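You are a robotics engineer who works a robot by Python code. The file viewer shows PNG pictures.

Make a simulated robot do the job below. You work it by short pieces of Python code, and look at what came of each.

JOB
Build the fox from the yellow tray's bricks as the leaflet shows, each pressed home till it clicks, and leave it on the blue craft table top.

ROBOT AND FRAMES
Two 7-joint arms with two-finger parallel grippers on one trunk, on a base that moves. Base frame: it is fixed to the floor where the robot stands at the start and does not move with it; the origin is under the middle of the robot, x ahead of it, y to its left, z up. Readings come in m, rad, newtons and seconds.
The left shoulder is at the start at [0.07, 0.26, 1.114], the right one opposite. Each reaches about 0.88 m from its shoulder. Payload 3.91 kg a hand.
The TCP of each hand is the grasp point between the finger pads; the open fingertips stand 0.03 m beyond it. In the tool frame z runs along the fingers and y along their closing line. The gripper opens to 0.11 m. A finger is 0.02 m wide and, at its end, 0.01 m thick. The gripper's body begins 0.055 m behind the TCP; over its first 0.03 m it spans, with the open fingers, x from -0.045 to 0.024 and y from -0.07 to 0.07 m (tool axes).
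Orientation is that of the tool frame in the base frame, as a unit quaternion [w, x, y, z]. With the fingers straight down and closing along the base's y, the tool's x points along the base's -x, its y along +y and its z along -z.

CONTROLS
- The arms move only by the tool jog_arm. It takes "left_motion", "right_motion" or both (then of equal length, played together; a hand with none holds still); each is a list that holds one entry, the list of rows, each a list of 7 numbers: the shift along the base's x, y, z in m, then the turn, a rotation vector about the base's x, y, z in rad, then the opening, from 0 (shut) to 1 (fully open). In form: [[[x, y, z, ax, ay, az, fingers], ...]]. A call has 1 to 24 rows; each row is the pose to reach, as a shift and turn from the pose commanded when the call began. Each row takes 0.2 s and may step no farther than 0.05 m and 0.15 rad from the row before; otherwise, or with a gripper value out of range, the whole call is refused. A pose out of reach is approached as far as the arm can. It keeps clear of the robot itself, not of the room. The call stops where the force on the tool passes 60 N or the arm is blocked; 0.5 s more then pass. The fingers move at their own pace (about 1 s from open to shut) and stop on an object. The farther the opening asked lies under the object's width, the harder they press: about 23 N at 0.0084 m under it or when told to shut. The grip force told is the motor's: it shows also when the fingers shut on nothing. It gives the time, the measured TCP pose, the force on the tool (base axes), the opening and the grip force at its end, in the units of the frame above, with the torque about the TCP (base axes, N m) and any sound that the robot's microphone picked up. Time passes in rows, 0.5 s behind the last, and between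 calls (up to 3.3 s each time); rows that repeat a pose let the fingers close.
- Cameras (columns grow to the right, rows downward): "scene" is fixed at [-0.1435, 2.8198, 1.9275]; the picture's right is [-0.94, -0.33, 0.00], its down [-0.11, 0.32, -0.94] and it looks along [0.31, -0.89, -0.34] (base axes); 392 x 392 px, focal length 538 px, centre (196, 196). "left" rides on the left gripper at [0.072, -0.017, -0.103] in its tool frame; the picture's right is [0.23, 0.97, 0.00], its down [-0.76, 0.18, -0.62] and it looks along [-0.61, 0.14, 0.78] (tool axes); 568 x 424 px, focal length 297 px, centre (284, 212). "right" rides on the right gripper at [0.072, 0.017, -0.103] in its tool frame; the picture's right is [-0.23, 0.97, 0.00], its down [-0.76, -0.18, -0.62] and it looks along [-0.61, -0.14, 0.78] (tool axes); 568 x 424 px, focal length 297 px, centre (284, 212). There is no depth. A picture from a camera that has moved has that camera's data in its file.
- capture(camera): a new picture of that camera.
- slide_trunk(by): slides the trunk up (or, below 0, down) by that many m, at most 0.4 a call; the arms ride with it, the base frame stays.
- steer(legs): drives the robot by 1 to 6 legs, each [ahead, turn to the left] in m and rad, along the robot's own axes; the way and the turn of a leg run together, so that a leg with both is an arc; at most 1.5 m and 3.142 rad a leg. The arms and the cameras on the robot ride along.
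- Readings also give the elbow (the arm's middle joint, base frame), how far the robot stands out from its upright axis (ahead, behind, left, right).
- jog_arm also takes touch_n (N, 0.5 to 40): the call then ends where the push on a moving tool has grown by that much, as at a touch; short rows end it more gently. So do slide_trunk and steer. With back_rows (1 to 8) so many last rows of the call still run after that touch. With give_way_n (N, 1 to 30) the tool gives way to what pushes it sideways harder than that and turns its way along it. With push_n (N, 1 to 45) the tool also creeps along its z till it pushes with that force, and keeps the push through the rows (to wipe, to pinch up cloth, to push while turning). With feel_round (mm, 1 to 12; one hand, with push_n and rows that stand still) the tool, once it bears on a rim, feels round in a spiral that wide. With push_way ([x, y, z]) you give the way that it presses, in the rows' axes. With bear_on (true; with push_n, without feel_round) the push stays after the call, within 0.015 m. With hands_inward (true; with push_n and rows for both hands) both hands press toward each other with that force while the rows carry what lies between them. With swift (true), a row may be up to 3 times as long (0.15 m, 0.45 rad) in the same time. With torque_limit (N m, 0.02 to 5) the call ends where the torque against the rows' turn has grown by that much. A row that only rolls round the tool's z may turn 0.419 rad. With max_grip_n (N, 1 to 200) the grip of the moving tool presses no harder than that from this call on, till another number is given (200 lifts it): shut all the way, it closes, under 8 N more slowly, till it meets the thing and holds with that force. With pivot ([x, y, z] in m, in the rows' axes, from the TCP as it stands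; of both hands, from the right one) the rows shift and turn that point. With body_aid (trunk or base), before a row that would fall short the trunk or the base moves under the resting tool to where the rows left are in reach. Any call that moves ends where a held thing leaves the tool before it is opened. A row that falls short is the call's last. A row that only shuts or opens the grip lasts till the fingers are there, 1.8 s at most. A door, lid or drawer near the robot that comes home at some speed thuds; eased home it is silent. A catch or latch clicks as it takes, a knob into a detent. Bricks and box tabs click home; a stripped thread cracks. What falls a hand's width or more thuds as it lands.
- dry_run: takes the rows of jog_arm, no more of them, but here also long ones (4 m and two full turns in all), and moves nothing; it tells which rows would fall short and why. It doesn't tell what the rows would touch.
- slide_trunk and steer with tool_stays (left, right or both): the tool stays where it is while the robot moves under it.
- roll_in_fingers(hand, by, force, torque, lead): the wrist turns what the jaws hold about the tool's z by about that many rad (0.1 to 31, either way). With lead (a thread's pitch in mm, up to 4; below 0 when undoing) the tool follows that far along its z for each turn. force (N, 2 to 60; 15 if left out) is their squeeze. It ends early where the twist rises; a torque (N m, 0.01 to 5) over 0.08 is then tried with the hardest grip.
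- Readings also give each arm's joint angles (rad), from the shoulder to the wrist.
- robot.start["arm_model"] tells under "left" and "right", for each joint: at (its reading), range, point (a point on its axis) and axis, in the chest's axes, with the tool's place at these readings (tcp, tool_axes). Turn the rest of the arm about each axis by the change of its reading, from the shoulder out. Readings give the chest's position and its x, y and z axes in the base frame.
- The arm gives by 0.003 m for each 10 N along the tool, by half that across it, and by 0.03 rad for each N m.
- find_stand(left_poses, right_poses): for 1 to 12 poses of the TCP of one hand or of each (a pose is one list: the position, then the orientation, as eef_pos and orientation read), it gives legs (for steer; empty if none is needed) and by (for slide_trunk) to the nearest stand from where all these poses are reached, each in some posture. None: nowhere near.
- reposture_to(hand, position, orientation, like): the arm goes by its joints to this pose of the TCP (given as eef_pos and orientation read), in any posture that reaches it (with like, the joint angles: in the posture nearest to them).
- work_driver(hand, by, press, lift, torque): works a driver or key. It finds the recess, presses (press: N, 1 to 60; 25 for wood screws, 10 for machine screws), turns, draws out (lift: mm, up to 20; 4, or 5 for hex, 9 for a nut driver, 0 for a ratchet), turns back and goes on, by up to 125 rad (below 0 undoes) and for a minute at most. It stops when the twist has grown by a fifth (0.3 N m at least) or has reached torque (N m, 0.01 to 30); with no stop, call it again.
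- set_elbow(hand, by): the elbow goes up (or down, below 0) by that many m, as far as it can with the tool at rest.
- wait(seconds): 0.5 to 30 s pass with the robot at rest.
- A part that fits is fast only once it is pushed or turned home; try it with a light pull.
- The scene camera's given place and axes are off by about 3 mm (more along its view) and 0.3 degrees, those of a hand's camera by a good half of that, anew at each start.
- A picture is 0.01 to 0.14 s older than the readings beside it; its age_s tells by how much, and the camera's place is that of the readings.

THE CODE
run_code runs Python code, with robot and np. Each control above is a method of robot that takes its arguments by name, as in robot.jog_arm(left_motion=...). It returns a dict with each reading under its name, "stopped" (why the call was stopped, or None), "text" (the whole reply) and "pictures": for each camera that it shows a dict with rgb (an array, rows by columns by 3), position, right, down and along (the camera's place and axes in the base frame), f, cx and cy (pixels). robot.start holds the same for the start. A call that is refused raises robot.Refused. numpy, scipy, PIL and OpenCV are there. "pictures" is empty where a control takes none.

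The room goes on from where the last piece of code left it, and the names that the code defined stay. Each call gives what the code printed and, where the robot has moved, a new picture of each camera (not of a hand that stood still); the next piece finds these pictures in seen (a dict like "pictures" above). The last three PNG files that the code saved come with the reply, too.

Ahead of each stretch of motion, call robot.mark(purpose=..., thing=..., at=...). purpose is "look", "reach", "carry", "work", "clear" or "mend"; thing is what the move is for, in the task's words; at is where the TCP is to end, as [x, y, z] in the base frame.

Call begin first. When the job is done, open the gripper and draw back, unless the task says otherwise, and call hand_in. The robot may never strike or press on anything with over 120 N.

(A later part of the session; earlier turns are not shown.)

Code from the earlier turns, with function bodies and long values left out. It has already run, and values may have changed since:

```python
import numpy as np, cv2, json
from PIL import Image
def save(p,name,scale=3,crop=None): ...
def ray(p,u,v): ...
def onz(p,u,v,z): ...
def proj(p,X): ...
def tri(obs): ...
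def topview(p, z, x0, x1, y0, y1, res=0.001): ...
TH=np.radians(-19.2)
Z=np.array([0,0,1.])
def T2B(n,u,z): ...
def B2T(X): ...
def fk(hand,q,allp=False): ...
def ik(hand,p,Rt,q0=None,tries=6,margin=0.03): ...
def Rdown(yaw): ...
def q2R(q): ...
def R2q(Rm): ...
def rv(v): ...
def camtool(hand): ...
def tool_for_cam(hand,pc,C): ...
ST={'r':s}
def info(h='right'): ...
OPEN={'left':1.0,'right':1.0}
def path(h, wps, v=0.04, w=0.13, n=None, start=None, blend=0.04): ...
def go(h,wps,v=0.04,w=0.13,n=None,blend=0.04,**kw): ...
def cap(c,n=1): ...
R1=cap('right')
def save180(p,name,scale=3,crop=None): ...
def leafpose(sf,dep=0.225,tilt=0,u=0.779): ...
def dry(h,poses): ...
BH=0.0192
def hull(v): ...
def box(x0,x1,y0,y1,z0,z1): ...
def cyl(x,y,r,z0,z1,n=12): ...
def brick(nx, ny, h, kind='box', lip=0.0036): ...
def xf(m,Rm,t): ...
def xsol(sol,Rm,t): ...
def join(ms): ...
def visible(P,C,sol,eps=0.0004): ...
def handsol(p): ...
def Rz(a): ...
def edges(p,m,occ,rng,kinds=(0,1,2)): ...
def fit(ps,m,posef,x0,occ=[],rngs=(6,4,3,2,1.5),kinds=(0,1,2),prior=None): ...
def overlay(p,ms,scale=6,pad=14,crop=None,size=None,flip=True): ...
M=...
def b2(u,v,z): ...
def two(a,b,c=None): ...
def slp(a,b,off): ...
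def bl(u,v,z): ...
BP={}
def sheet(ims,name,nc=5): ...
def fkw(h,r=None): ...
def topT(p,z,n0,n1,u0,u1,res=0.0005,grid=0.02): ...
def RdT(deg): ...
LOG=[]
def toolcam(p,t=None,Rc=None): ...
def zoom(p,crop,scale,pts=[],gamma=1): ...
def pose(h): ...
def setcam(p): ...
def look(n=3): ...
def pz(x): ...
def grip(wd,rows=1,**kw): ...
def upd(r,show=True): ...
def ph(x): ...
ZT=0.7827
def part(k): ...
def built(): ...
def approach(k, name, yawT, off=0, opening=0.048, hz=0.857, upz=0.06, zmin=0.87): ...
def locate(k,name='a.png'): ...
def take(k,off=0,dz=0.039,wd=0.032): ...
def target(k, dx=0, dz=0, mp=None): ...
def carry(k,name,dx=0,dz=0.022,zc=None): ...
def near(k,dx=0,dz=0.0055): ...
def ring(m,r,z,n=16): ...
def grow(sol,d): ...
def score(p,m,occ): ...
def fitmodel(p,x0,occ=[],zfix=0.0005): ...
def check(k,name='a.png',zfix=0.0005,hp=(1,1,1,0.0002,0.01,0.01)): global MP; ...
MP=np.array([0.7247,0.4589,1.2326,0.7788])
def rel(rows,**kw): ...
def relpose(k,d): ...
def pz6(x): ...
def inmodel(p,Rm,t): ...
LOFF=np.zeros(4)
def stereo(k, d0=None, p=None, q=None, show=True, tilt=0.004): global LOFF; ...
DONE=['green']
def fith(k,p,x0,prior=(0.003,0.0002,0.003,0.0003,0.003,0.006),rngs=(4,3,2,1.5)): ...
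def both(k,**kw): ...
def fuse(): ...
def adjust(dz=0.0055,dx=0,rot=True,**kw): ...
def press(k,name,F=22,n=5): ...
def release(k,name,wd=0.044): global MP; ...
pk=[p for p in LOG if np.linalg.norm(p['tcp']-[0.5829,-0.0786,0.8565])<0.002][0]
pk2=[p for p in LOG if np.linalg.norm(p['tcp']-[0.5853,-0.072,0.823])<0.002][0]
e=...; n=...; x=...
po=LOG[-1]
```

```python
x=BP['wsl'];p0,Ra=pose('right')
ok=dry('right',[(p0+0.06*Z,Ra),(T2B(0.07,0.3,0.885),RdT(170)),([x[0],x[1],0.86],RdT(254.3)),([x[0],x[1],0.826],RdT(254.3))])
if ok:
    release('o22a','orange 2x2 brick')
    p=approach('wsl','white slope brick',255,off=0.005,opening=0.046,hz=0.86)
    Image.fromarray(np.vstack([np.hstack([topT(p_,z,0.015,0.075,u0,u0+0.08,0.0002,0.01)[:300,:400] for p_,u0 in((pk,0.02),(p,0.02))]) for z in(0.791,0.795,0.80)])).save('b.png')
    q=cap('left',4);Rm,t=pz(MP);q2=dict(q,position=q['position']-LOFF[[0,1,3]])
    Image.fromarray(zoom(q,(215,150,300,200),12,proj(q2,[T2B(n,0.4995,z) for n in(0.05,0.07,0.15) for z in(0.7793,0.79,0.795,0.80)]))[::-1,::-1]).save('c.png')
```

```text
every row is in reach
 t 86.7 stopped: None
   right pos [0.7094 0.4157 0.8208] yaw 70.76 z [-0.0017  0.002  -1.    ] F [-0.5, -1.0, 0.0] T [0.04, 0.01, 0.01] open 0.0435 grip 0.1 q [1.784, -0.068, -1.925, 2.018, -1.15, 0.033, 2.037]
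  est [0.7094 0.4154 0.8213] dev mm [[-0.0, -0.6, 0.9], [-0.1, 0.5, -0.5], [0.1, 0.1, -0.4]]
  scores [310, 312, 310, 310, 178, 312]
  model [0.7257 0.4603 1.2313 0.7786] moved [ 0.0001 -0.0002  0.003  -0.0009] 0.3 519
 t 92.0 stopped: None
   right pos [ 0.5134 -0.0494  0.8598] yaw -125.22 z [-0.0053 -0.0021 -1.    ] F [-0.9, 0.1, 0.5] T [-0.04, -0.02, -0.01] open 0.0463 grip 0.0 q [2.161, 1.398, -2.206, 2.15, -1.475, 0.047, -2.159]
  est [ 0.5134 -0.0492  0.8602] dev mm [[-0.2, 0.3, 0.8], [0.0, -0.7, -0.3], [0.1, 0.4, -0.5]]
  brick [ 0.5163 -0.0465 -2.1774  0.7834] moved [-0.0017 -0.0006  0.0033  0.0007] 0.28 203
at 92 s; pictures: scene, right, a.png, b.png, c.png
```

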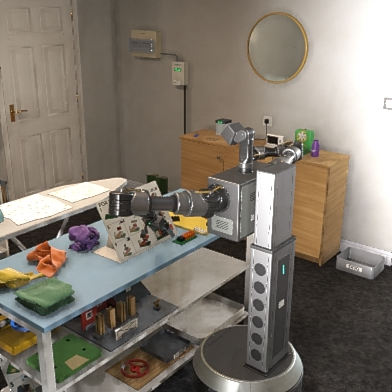

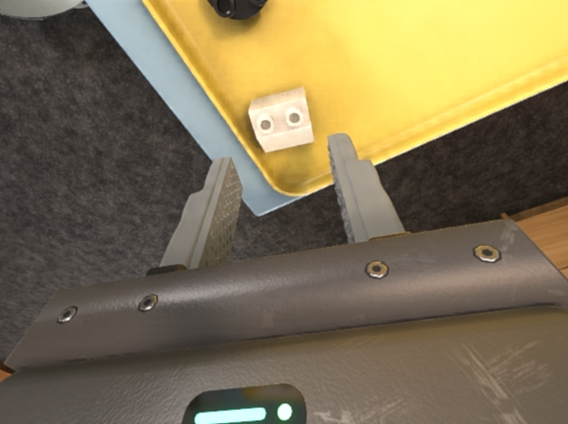

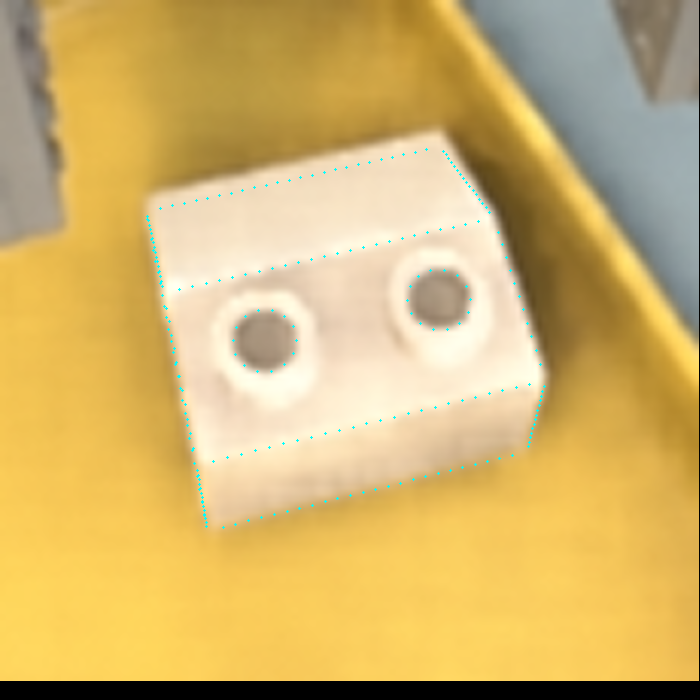

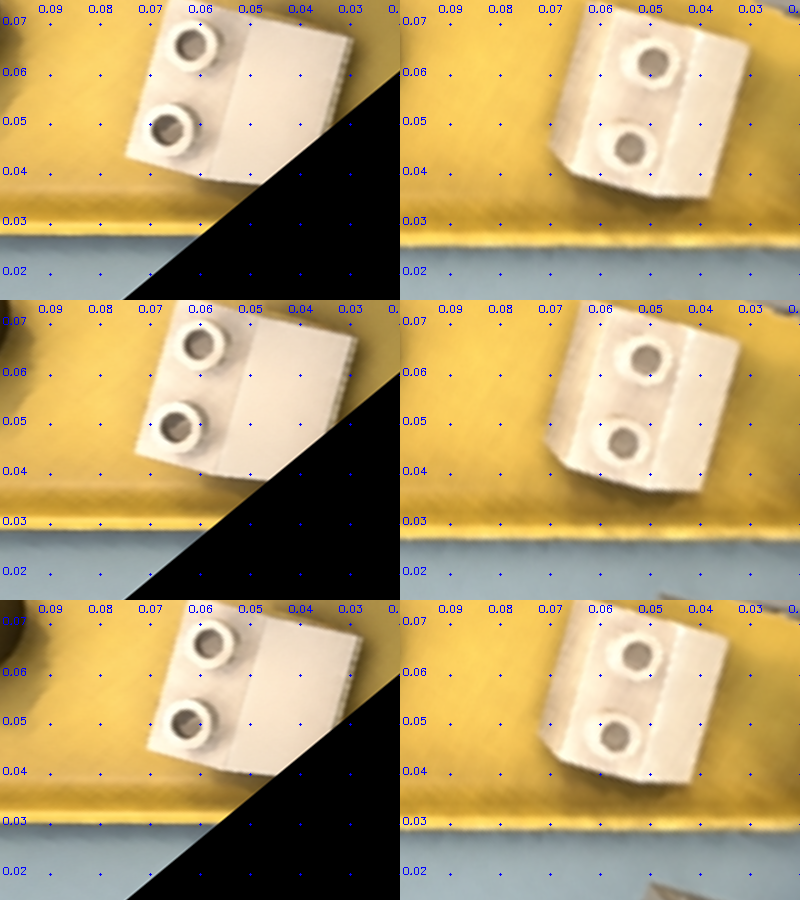

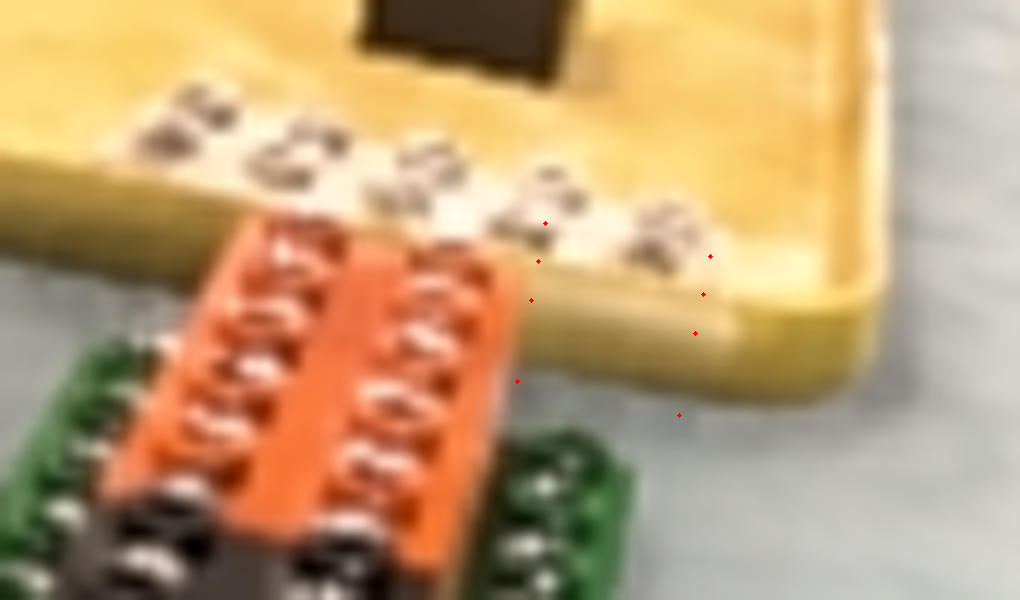

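```python
def fixstuds(m):
    P_,T_=ring(m,0.00282,0.0040,14);keep=m['K']!=1
    m.update(P=np.vstack([m['P'][keep],P_]),T=np.vstack([m['T'][keep],T_]),K=np.r_[m['K'][keep],np.ones(len(P_),int)]);return m
for lip in(0.005,0.0055,0.006,0.0064,0.007):
    m=fixstuds(brick(2,2,BH,'slope',lip));print(lip,[fit([p_],m,pz,x_,rngs=(3,2,1.5),prior=[1,1,9,0.0005]) for p_,x_ in((LOG[-1],BP['wsl']),(pk,x))])
for k,nx in(('wsl',2),('osl',2),('osl3',3)): M[k]=fixstuds(brick(nx,2,BH,'slope',0.006))
locate('wsl')
x=BP['wsl'];tp=np.r_[x[:2],0.828]+Rz(x[2])@[-0.005,0.0007,0]
print('tool x axis',Rdown(x[2])[:,0],'brick x',Rz(x[2])[:,0])
go('right',[(tp+0.016*Z,Rdown(x[2]),0.041/0.11),(tp,None,None)],v=0.007,blend=0.005,touch_n=4)
p=locate('wsl');print(p['Rt'].T@(pz(BP['wsl'])[1]-p['tcp']))
```

```text
0.005 [(array([ 0.5162, -0.0465, -2.1794,  0.7837]), 0.324219686602106, 221), (array([ 0.518 , -0.0458, -2.1779,  0.7822]), 0.22718383557188399, 163)]
0.0055 [(array([ 0.5162, -0.0465, -2.1793,  0.7839]), 0.32899880038597173, 228), (array([ 0.518 , -0.0458, -2.1774,  0.7822]), 0.21109912958639168, 163)]
0.006 [(array([ 0.5162, -0.0465, -2.1793,  0.7838]), 0.2946432128522878, 230), (array([ 0.518 , -0.0458, -2.178 ,  0.7823]), 0.18248408807035674, 164)]
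0.0064 [(array([ 0.5162, -0.0465, -2.1786,  0.7838]), 0.2620183299543859, 230), (array([ 0.518 , -0.0459, -2.1773,  0.7823]), 0.15975730556876985, 163)]
0.007 [(array([ 0.5163, -0.0465, -2.1775,  0.7836]), 0.22461023212378017, 229), (array([ 0.518 , -0.0459, -2.1779,  0.7824]), 0.15494584656294008, 162)]
  est [ 0.5134 -0.0492  0.8602] dev mm [[-0.2, 0.3, 0.8], [0.0, -0.7, -0.3], [0.1, 0.4, -0.5]]
  brick [ 0.5163 -0.0465 -2.1783  0.7843] moved [ 0.     -0.     -0.001   0.0016] 0.26 222
tool x axis [0.5709 0.821  0.    ] brick x [-0.5709 -0.821  -0.    ]
 t 94.0 stopped: None
   right pos [ 0.5202 -0.0435  0.8265] yaw -125.08 z [ 0.0002  0.0048 -1.    ] F [0.5, 0.1, -0.5] T [-0.01, -0.01, 0.02] open 0.0406 grip 0.0 q [2.054, 1.367, -2.229, 2.128, -1.358, -0.017, -2.157]
  est [ 0.5208 -0.0433  0.8272] dev mm [[1.1, 0.4, 1.4], [-0.8, -0.2, -1.0], [-0.3, -0.2, -0.4]]
  brick [ 0.5156 -0.0465 -2.1822  0.7837] moved [-0.0007 -0.     -0.0039  0.001 ] 0.28 215
[-0.0057 -0.0023  0.0434]
at 94 s; pictures: scene, right, a.png
```

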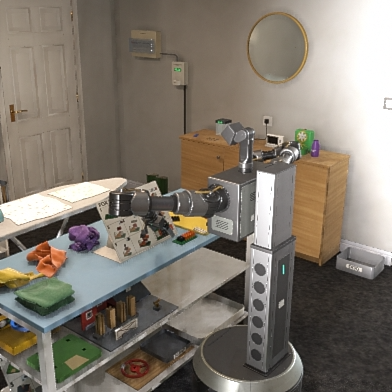

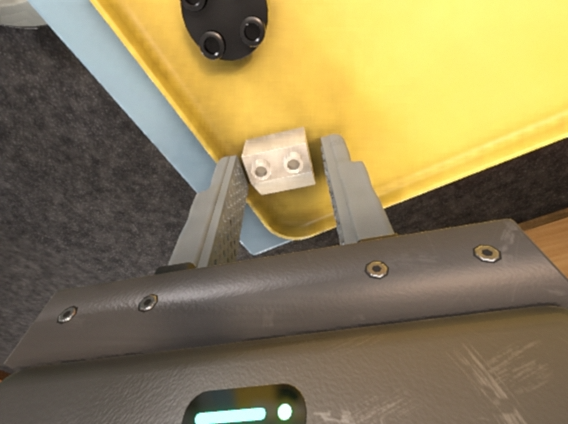

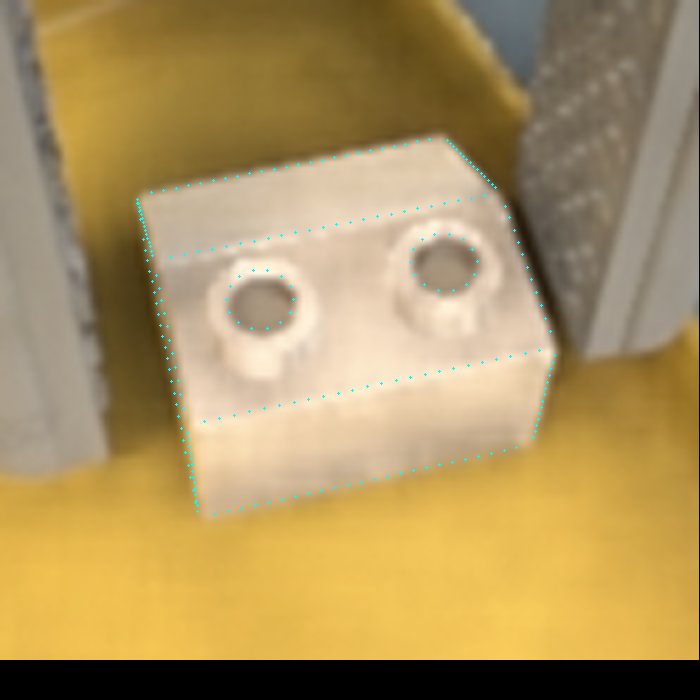

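```python
for k,nx in(('wsl',2),('osl',2),('osl3',3)): M[k]=fixstuds(brick(nx,2,BH,'slope',0.0068))
def release(k,name,wd=0.044):
    global MP
    robot.mark(purpose='clear',thing=name,at=(pose('right')[0]+0.05*Z).tolist())
    u_=max(0,0.00042*(ST['r']['right_ft_force'][2]-1));g=wd/0.11
    upd(robot.jog_arm(right_motion=[[[0,0,u_,0,0,0,OPEN['right']],[0,0,u_,0,0,0,g]]]));OPEN['right']=g;info()
    if k not in DONE: DONE.append(k)
    p=look();x,e,n=fitmodel(p,MP);print('  model',x,'moved',x-MP,round(e,2),n);MP=x
grip(0.018);p=look();ST['xh']=fith('wsl',p,[-0.006,-0.0007,0,0.044,0,0])
if 0.028<p['opening']<0.034:
    carry('wsl','white slope brick',dz=0.014);stereo('wsl');e=fuse()
    if np.hypot(*e[:2])<0.004: adjust(0.006);both('wsl')
```

```text
t 94.7 stopped: None
   right pos [ 0.5197 -0.0436  0.8265] yaw -125.04 z [-0.0009  0.0052 -1.    ] F [-0.6, -0.3, 0.9] T [-0.01, 0.0, -0.01] open 0.0303 grip 23.1 q [2.054, 1.368, -2.229, 2.128, -1.36, -0.016, -2.159]
  est [ 0.5203 -0.0435  0.8273] dev mm [[1.2, 0.2, 1.5], [-0.6, -0.2, -0.9], [-0.6, -0.1, -0.7]]
  held [-0.0058 -0.0006 -0.0003  0.0441 -0.0001  0.0001] 0.28 121
 t 100.1 stopped: None
   right pos [0.7081 0.4108 0.8641] yaw 71.05 z [-0.0065  0.0045 -1.    ] F [-0.7, 0.4, 0.2] T [0.0, 0.0, -0.02] open 0.0303 grip 23.3 q [1.927, -0.051, -1.925, 2.068, -1.079, 0.143, 2.066]
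  est [0.7079 0.4105 0.8643] dev mm [[-0.4, -0.7, 0.5], [-0.2, 0.5, -0.0], [0.6, 0.2, -0.5]]
  held [-0.0057 -0.0006 -0.0007  0.0441 -0.0004 -0.0001] 0.19 125
  scores [275, 275, 275, 275, 275, 207]
  model [0.7259 0.4604 1.2295 0.7794] moved [ 0.0002  0.0001 -0.0018  0.0008] 0.22 411
  OFFSET mm [ 0.72  0.03 15.25] rot deg [ 0.44 -0.09  0.52]
  left model [ 0.0008 -0.003   0.0056 -0.0014 -0.0017  0.0012] 0.32 714
  STEREO mm [ 0.76  0.03 15.19] yaw,roll,pitch deg [ 0.46  0.49 -0.07] 0.27 273
  ERR mm [ 0.66  0.03 15.19] [ 0.46  0.49 -0.07]
 t 100.9 stopped: None
   right pos [0.7071 0.4093 0.8543] yaw 70.29 z [ 0.004  -0.0035 -1.    ] F [0.1, -0.6, 0.3] T [0.02, 0.01, -0.01] open 0.0303 grip 23.3 q [1.909, -0.059, -1.939, 2.072, -1.082, 0.11, 2.084]
  est [0.7073 0.4091 0.8548] dev mm [[0.5, -0.6, 1.0], [-0.6, 0.2, -0.6], [0.1, 0.3, -0.4]]
  held [-0.0057 -0.0006 -0.0009  0.0441 -0.0007 -0.0004] 0.21 126
  scores [242, 242, 241, 241, 242, 242]
  model [0.7257 0.4602 1.2294 0.7794] moved [-0.0002 -0.0002 -0.0001  0.    ] 0.2 372
  OFFSET mm [-0.74 -0.65  5.66] rot deg [-0.22  0.07 -0.21]
  left model [ 0.0009 -0.0025  0.005  -0.0013 -0.001   0.0006] 0.3 678
  STEREO mm [-0.8  -0.64  5.8 ] yaw,roll,pitch deg [-0.25 -0.19  0.08] 0.23 278
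  ERR mm [-0.9  -0.65  5.8 ] [-0.25 -0.19  0.08]
at 101 s; pictures: scene, right, b.png, a.png
```

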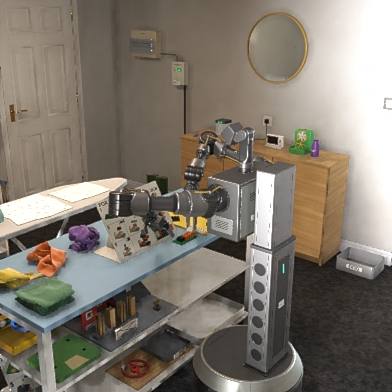

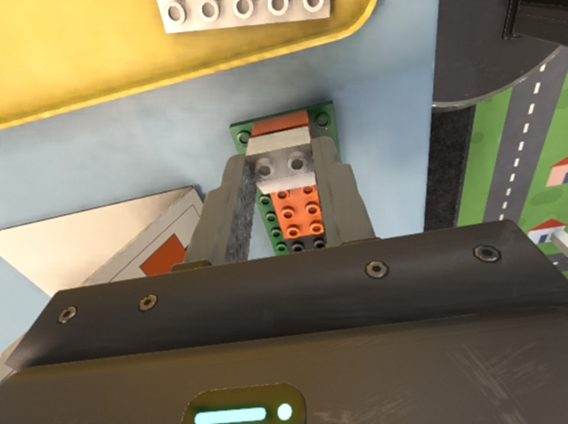

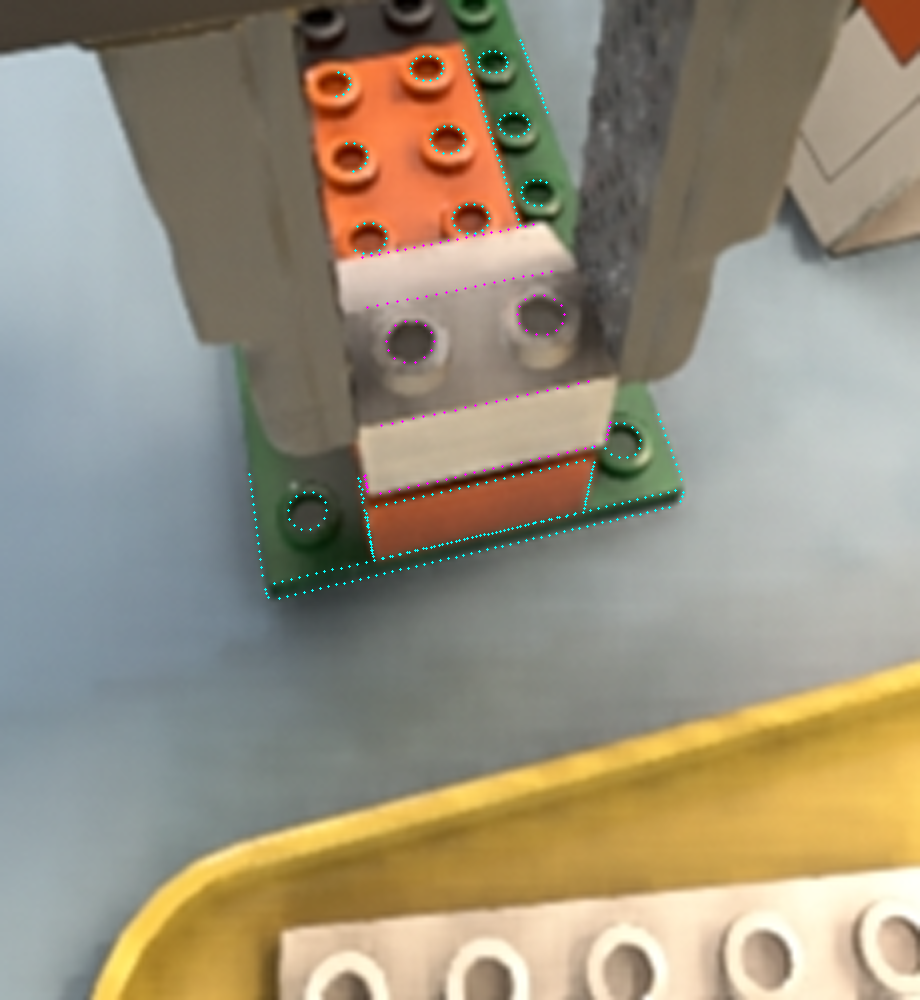

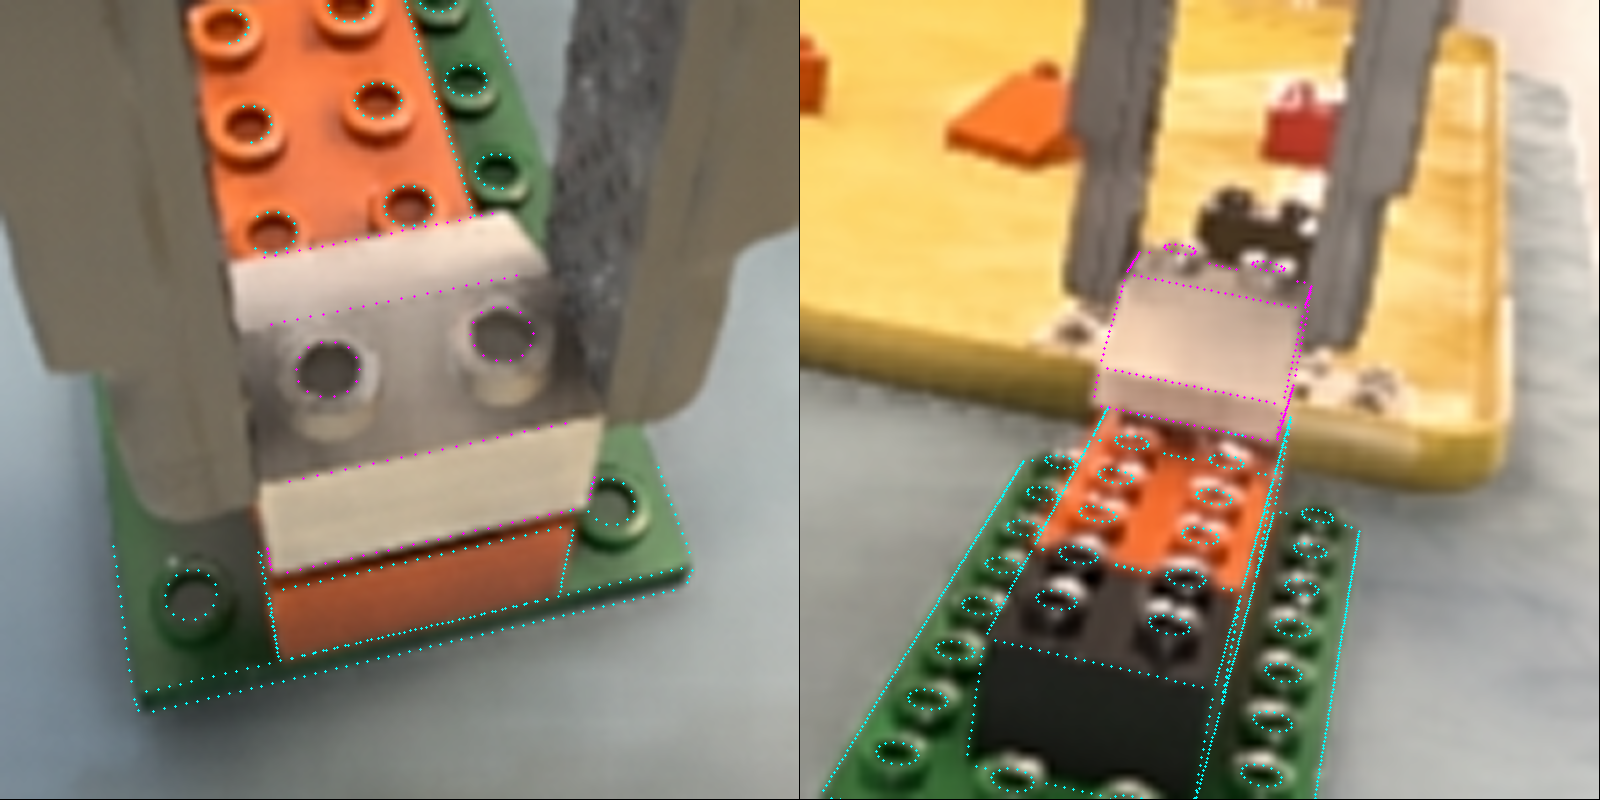

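```python
def finish(k,name,tol=0.0007,F=22):
    for i in range(2):
        e=ST['e']
        if np.hypot(*e[:2])<=tol: break
        ST['e'][:2]*=0.7;adjust(min(0.0052,e[2]),rot=False);both(k)
    if np.hypot(*ST['e'][:2])<=0.0009:
        ok=press(k,name,F=F,n=6);both(k);print('CLICK',ok);return ok
finish('wsl','white slope brick')
```

```text
t 101.4 stopped: None
   right pos [0.7071 0.4097 0.8539] yaw 70.23 z [ 0.003  -0.0029 -1.    ] F [0.1, -0.1, 0.0] T [0.02, 0.0, 0.0] open 0.0303 grip 23.1 q [1.908, -0.059, -1.939, 2.072, -1.082, 0.108, 2.086]
  est [0.7073 0.4094 0.8544] dev mm [[0.3, -0.6, 0.9], [-0.8, 0.3, -0.6], [0.4, 0.3, -0.3]]
  held [-0.0057 -0.0006 -0.0011  0.0441 -0.0009 -0.0006] 0.22 126
  scores [242, 242, 242, 242, 242, 242]
  model [0.726  0.4602 1.2278 0.7794] moved [ 0.0003 -0.0001 -0.0016 -0.    ] 0.2 375
  OFFSET mm [-0.52 -0.23  5.29] rot deg [-0.16  0.05 -0.17]
  left model [ 0.0006 -0.0027  0.0054 -0.0015 -0.0008  0.0003] 0.29 651
  STEREO mm [-0.64 -0.17  5.51] yaw,roll,pitch deg [-0.21 -0.14  0.09] 0.28 269
  ERR mm [-0.74 -0.21  5.51] [-0.21 -0.14  0.09]
 t 101.7 stopped: None
   right pos [0.7082 0.4092 0.8538] yaw 70.18 z [ 0.0034 -0.0028 -1.    ] F [0.3, -0.3, -0.3] T [0.0, 0.0, 0.01] open 0.0303 grip 22.9 q [1.908, -0.059, -1.939, 2.07, -1.082, 0.108, 2.086]
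  est [0.7082 0.4093 0.8546] dev mm [[0.1, 0.2, 1.6], [-0.2, -0.8, -1.2], [0.1, 0.6, -0.4]]
  held [-0.0057 -0.0006 -0.0013  0.0441 -0.0011 -0.0007] 0.21 126
  scores [242, 242, 242, 131, 242, 179]
  model [0.7269 0.4599 1.2275 0.7796] moved [ 0.0009 -0.0002 -0.0003  0.0002] 0.2 377
  OFFSET mm [-0.37 -0.29  5.32] rot deg [-0.18  0.04 -0.17]
  left model [-0.0003 -0.0029  0.007  -0.0019 -0.0006  0.001 ] 0.3 623
  STEREO mm [-0.44 -0.29  5.45] yaw,roll,pitch deg [-0.21 -0.17  0.08] 0.26 275
  ERR mm [-0.54 -0.29  5.45] [-0.21 -0.17  0.08]
 t 103.1 stopped: None
  >> heard: click
   right pos [0.7063 0.4096 0.8491] yaw 70.21 z [ 0.0104 -0.0055 -0.9999] F [-0.7, -3.2, 23.2] T [-0.1, 0.02, 0.0] open 0.0303 grip 22.8 q [1.895, -0.065, -1.946, 2.065, -1.084, 0.093, 2.084]
  est [0.7069 0.4095 0.8498] dev mm [[1.3, -0.1, 1.3], [-0.9, -0.4, -1.2], [-0.4, 0.6, -0.2]]
  held [-0.0058 -0.0006 -0.0018  0.0441 -0.0016 -0.0011] 0.22 126
  scores [196, 196, 196, 196, 196, 196]
  model [0.7264 0.4598 1.22   0.7797] moved [-0.0004 -0.0001 -0.0075  0.0002] 0.23 317
  OFFSET mm [-0.22 -0.01  0.38] rot deg [-0.58  0.03  0.24]
  left model [ 0.0001 -0.004   0.0069 -0.0012 -0.0009  0.0002] 0.26 713
  STEREO mm [-0.43  0.24  0.75] yaw,roll,pitch deg [ 0.22 -0.54  0.05] 0.29 268
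  ERR mm [-0.53  0.07  0.75] [ 0.22 -0.54  0.05]
CLICK True
at 103 s; pictures: scene, right, b.png, a.png
```

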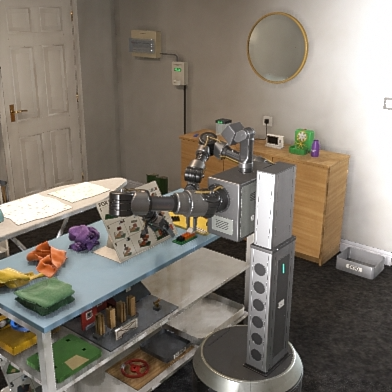

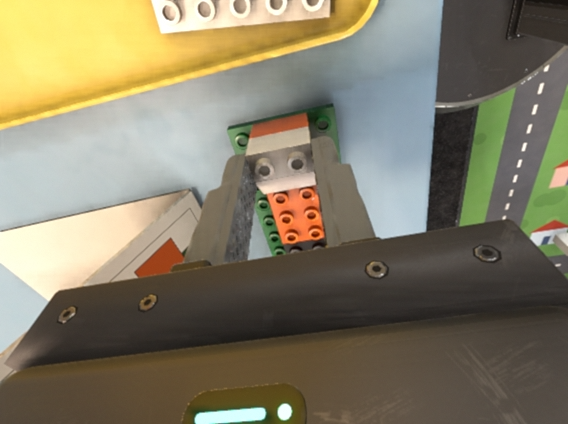

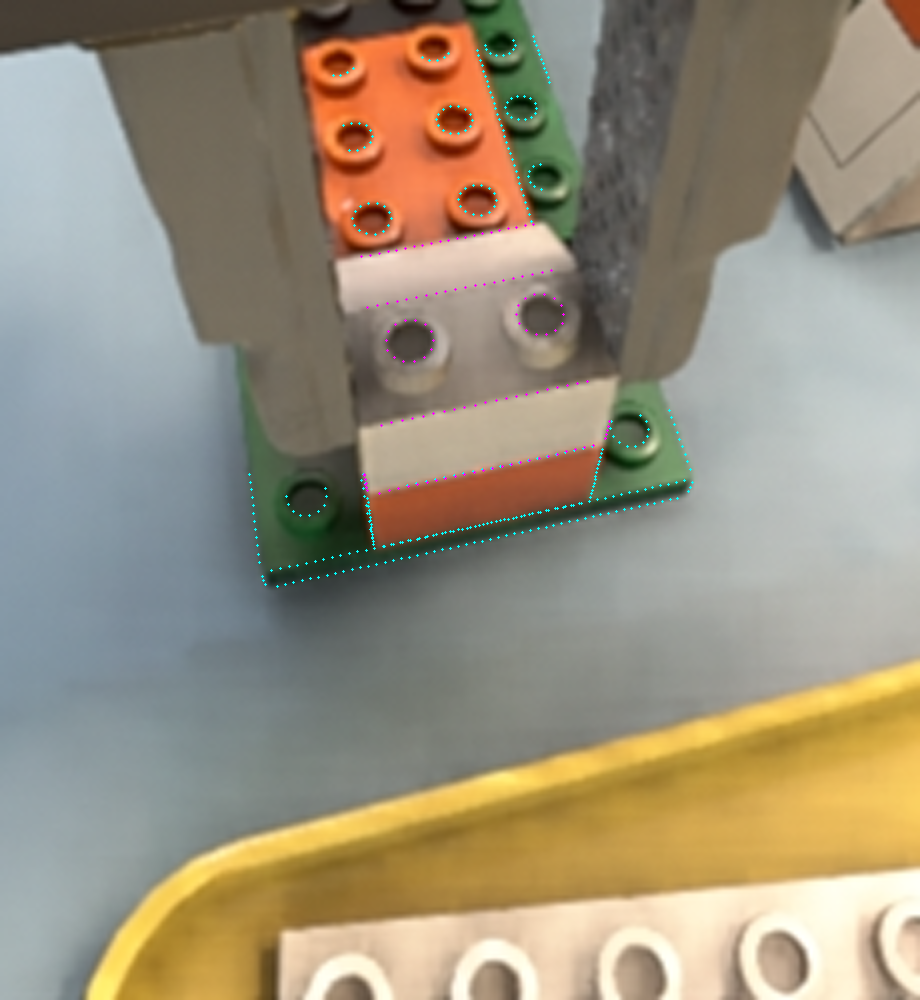

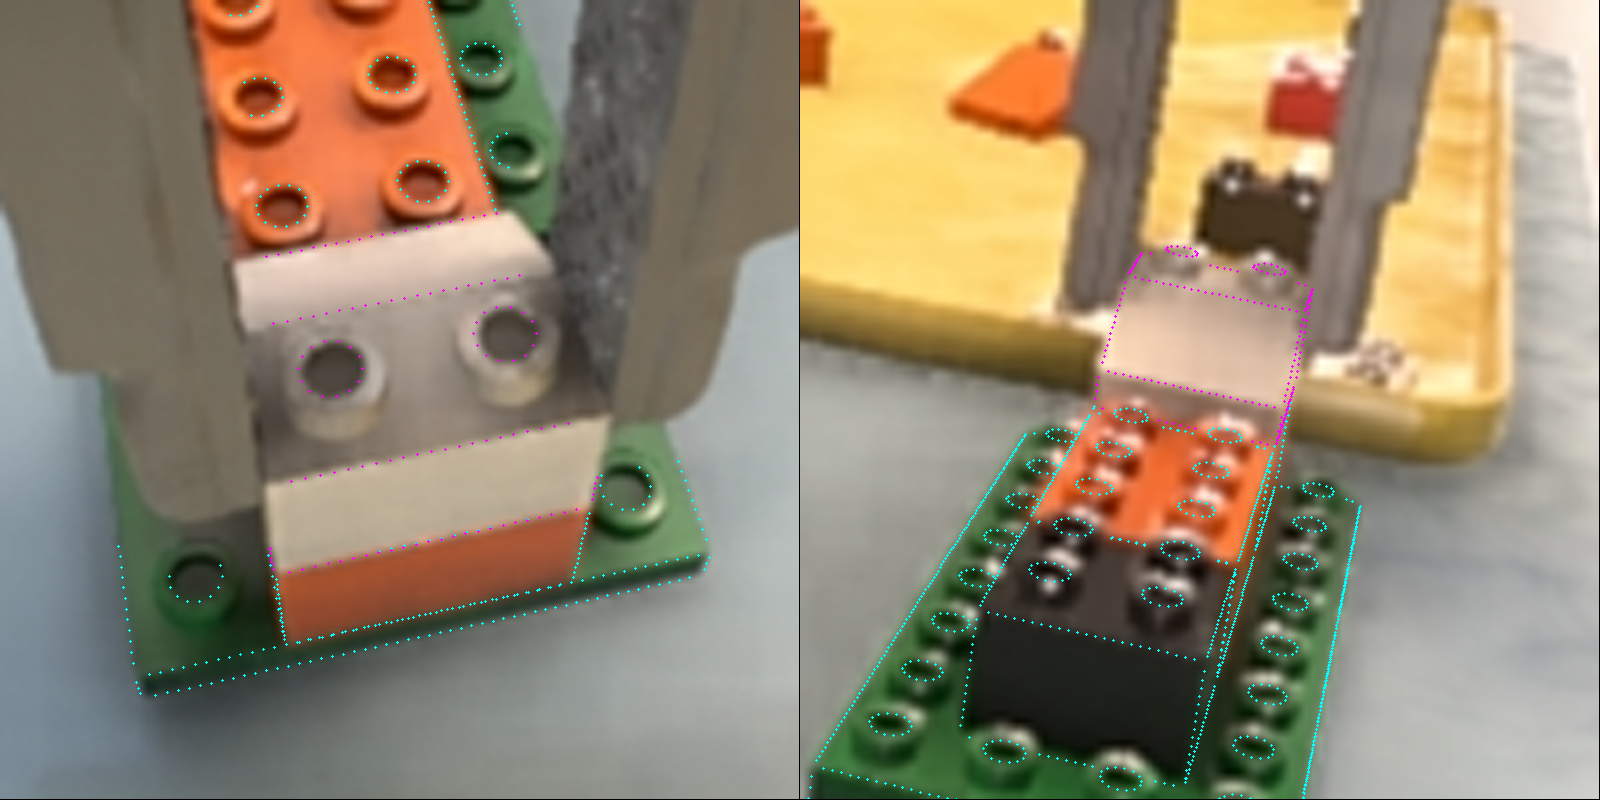

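```python
def fuse():
    d=ST['d'].copy();d[1]=0.7*ST['off'][1]+0.3*d[1];d[0]=0.65*(d[0]+0.00025)+0.35*ST['off'][0];ST['e']=d;print('  ERR mm',np.round(d[:3]*1000,2),np.round(np.degrees(d[3:]),2));return d
x=BP['w22'];p0,Ra=pose('right')
release('wsl','white slope brick')
if dry('right',[(p0+0.06*Z,Ra),([x[0],x[1],0.857],RdT(79)),([x[0],x[1],0.822],RdT(79))]):
    approach('w22','white 2x2 brick',80,upz=0.05)
```

```text
t 104.1 stopped: None
   right pos [0.7064 0.4107 0.8503] yaw 70.33 z [-0.0034  0.0015 -1.    ] F [-0.3, 0.6, 0.9] T [0.02, 0.02, -0.01] open 0.0433 grip 0.1 q [1.895, -0.061, -1.939, 2.066, -1.084, 0.105, 2.082]
  est [0.7062 0.4104 0.8507] dev mm [[-0.3, -0.6, 0.9], [0.3, 0.1, -0.0], [0.0, 0.6, -0.9]]
  scores [561, 561, 204, 561, 561, 392]
  model [0.7259 0.4606 1.2216 0.7797] moved [-0.0005  0.0008  0.0016 -0.0001] 0.22 825
every row is in reach
 t 108.4 stopped: None
   right pos [ 0.8307 -0.0671  0.8572] yaw 60.00 z [ 0.0044 -0.0036 -1.    ] F [0.3, -0.7, -0.1] T [0.02, 0.01, 0.0] open 0.0467 grip 0.2 q [1.805, 0.473, -2.274, 0.913, -1.196, 0.515, 0.637]
  est [ 0.8311 -0.0674  0.8578] dev mm [[0.8, -0.7, 1.2], [0.1, 0.9, -1.2], [-1.0, -0.2, -0.1]]
  brick [ 0.8357 -0.0661  1.0348  0.7826] moved [ 0.005   0.0006 -0.0079 -0.0001] 0.23 95
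at 108 s; pictures: scene, right, a.png
```

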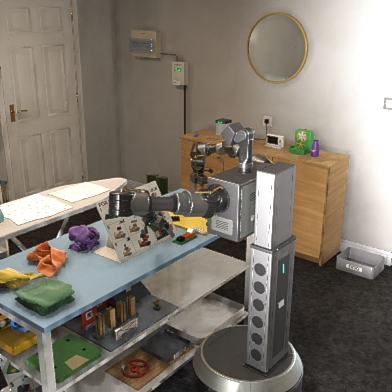

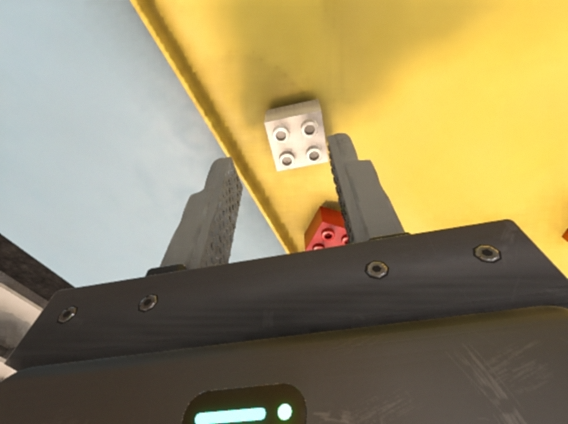

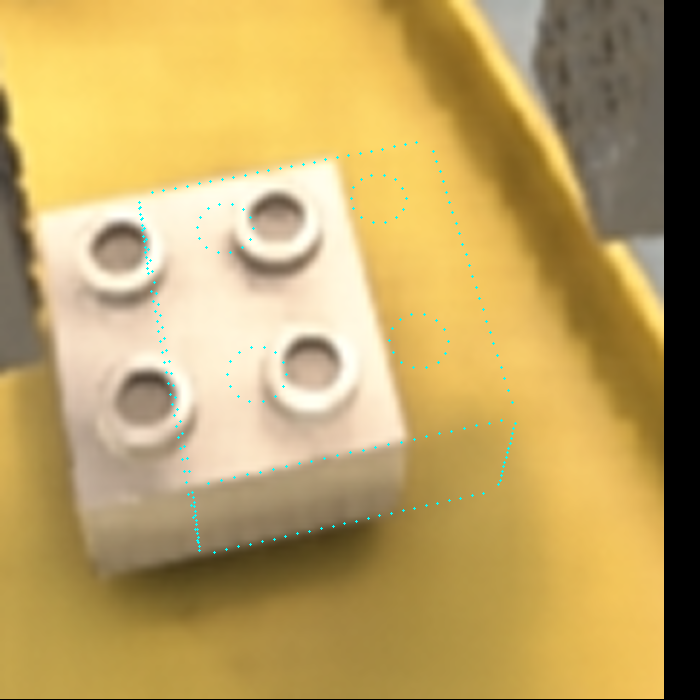

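```python
def locate(k,name='a.png',p=None):
    p=look() if p is None else p;x0=np.array(list(BP[k][:3])+[ZT]);res=[]
    for a in(-0.009,-0.0045,0,0.0045,0.009):
        for b in(-0.009,-0.0045,0,0.0045,0.009):
            try:
                x,e,n=fit([p],M[k],pz,x0+[a,b,0,0],rngs=(5,3,2,1.5),prior=[1,1,0.1,0.0005]);res.append((score(p,xf(M[k],*pz(x)),[]),x,e,n))
            except Exception: pass
    sc,x,e,n=max(res,key=lambda r:r[0]);print('  brick',x,'moved',x-x0,round(e,2),n,round(sc),B2T([x[0],x[1],0]));BP[k]=x
    Image.fromarray(overlay(p,[xf(M[k],*pz(x))],size=700,pad=25)).save(name);return p
p=locate('w22')
Image.fromarray(topT(p,0.7945,0.31,0.42,0.08,0.27,0.0002,0.01)).save('b.png')
```

```text
est [ 0.8311 -0.0674  0.8578] dev mm [[0.8, -0.7, 1.2], [0.1, 0.9, -1.2], [-1.0, -0.2, -0.1]]
  brick [ 0.8265 -0.0607  1.0306  0.7827] moved [-0.0092  0.0055 -0.0042 -0.    ] 0.15 186 129 [0.3527 0.138  0.    ]
at 108 s; pictures: a.png, b.png
```

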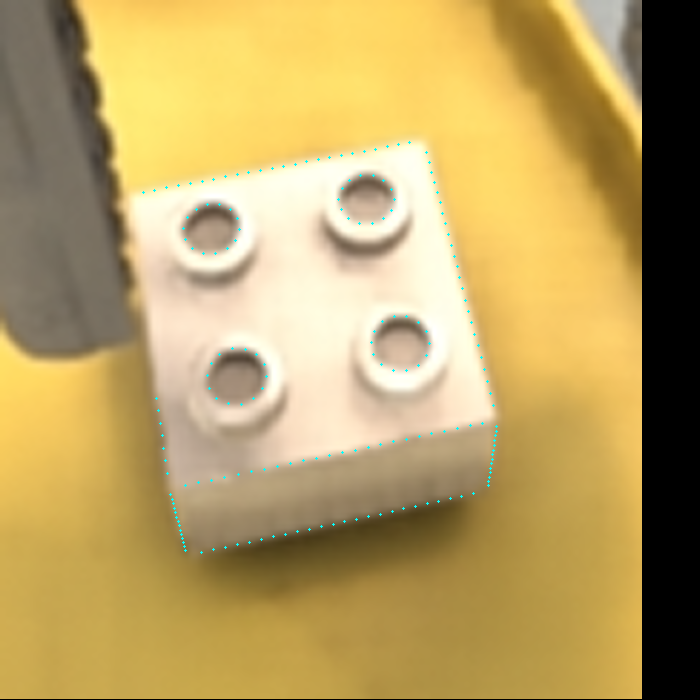

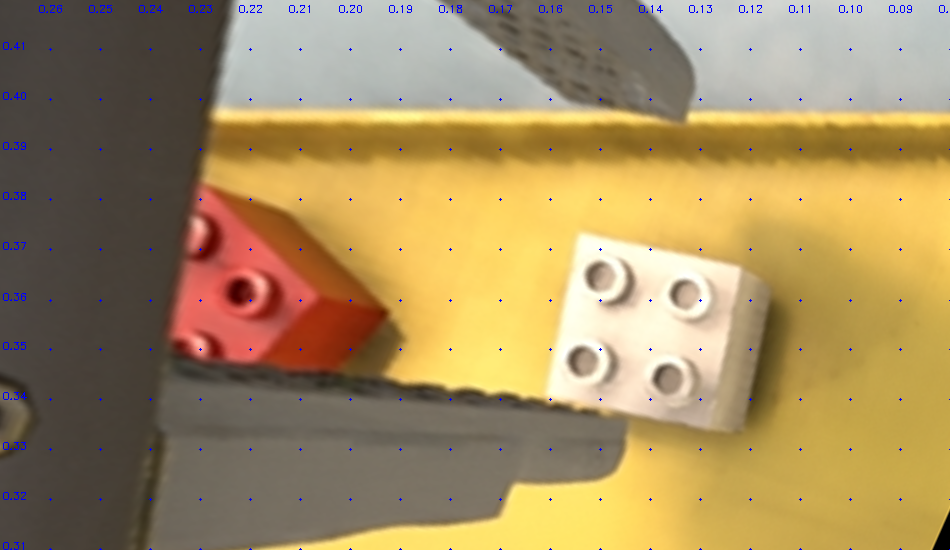

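```python
BP['r23'][:2]+=[-0.004,0.005];BP['osl'][:2]+=[-0.004,0.003]
if take('w22',dz=0.040):
    carry('w22','white 2x2 brick',dz=0.014,zc=0.90);stereo('w22');e=fuse()
    if np.hypot(*e[:2])<0.005: ST['e'][[0,1,3,4,5]]*=0.75;adjust(0.006);both('w22')
```

```text
t 109.9 stopped: None
   right pos [ 0.8256 -0.0596  0.8206] yaw 58.92 z [-0.0017  0.0049 -1.    ] F [0.2, -0.1, 0.3] T [-0.02, 0.04, -0.01] open 0.0467 grip 0.2 q [1.74, 0.494, -2.232, 0.949, -1.159, 0.454, 0.689]
 t 110.6 stopped: None
   right pos [ 0.8256 -0.0603  0.8214] yaw 58.92 z [-0.0016  0.0056 -1.    ] F [0.9, 0.4, -0.8] T [0.01, 0.02, 0.01] open 0.0308 grip 23.2 q [1.74, 0.492, -2.234, 0.942, -1.161, 0.457, 0.684]
  est [ 0.8264 -0.0609  0.8222] dev mm [[1.5, -1.2, 1.5], [-0.2, 1.0, -0.5], [-1.3, 0.3, -1.0]]
  held [-0.0001 -0.0007 -0.0003  0.0393  0.      0.0033] 0.22 162
  gripped True
 t 115.0 stopped: None
   right pos [0.7325 0.4927 0.8565] yaw 69.93 z [ 0.0016 -0.0035 -1.    ] F [0.0, -0.6, 0.4] T [0.03, 0.02, 0.03] open 0.0308 grip 23.2 q [1.859, -0.255, -1.843, 1.815, -1.176, 0.18, 2.063]
  est [0.733  0.4925 0.8571] dev mm [[1.0, -0.3, 1.2], [0.2, 0.2, -0.6], [-1.2, 0.1, -0.7]]
  held [-0.     -0.0007 -0.0006  0.0393  0.0002  0.0065] 0.27 158
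  scores [292, 292, 101, 292, 292, 291]
  model [0.7247 0.461  1.219  0.7797] moved [-0.0012  0.0004 -0.0026  0.0001] 0.29 530
  OFFSET mm [ 0.36  2.25 12.44] rot deg [-0.18  0.52  0.05]
  left model [ 0.0015 -0.0041  0.0075 -0.0005 -0.0014  0.0008] 0.22 442
  STEREO mm [-0.4   2.43 14.12] yaw,roll,pitch deg [ 0.02 -0.18  0.54] 0.3 314
  ERR mm [ 0.03  2.31 14.12] [ 0.02 -0.18  0.54]
 t 115.9 stopped: None
   right pos [0.7355 0.4909 0.8486] yaw 69.92 z [ 0.0037  0.0073 -1.    ] F [1.2, 0.1, 0.0] T [0.0, 0.03, 0.01] open 0.0308 grip 22.5 q [1.84, -0.248, -1.855, 1.812, -1.166, 0.159, 2.051]
  est [0.7362 0.4905 0.8491] dev mm [[1.3, -0.8, 0.9], [1.1, 0.3, -0.5], [-2.4, 0.5, -0.5]]
  held [ 0.0001 -0.0007 -0.001   0.0393  0.0003  0.0097] 0.26 161
  scores [311, 310, 310, 107, 207, 311]
  model [0.7251 0.4605 1.2202 0.7794] moved [ 0.0004 -0.0005  0.0012 -0.0004] 0.25 522
  OFFSET mm [ 0.19 -0.91  4.86] rot deg [-0.13  0.07 -0.04]
  left model [ 0.0012 -0.0034  0.0071  0.     -0.0015  0.0007] 0.24 423
  STEREO mm [-0.53 -0.73  6.51] yaw,roll,pitch deg [-0.07 -0.14  0.06] 0.31 309
  ERR mm [-0.12 -0.86  6.51] [-0.07 -0.14  0.06]
at 116 s; pictures: scene, right, b.png, a.png
```

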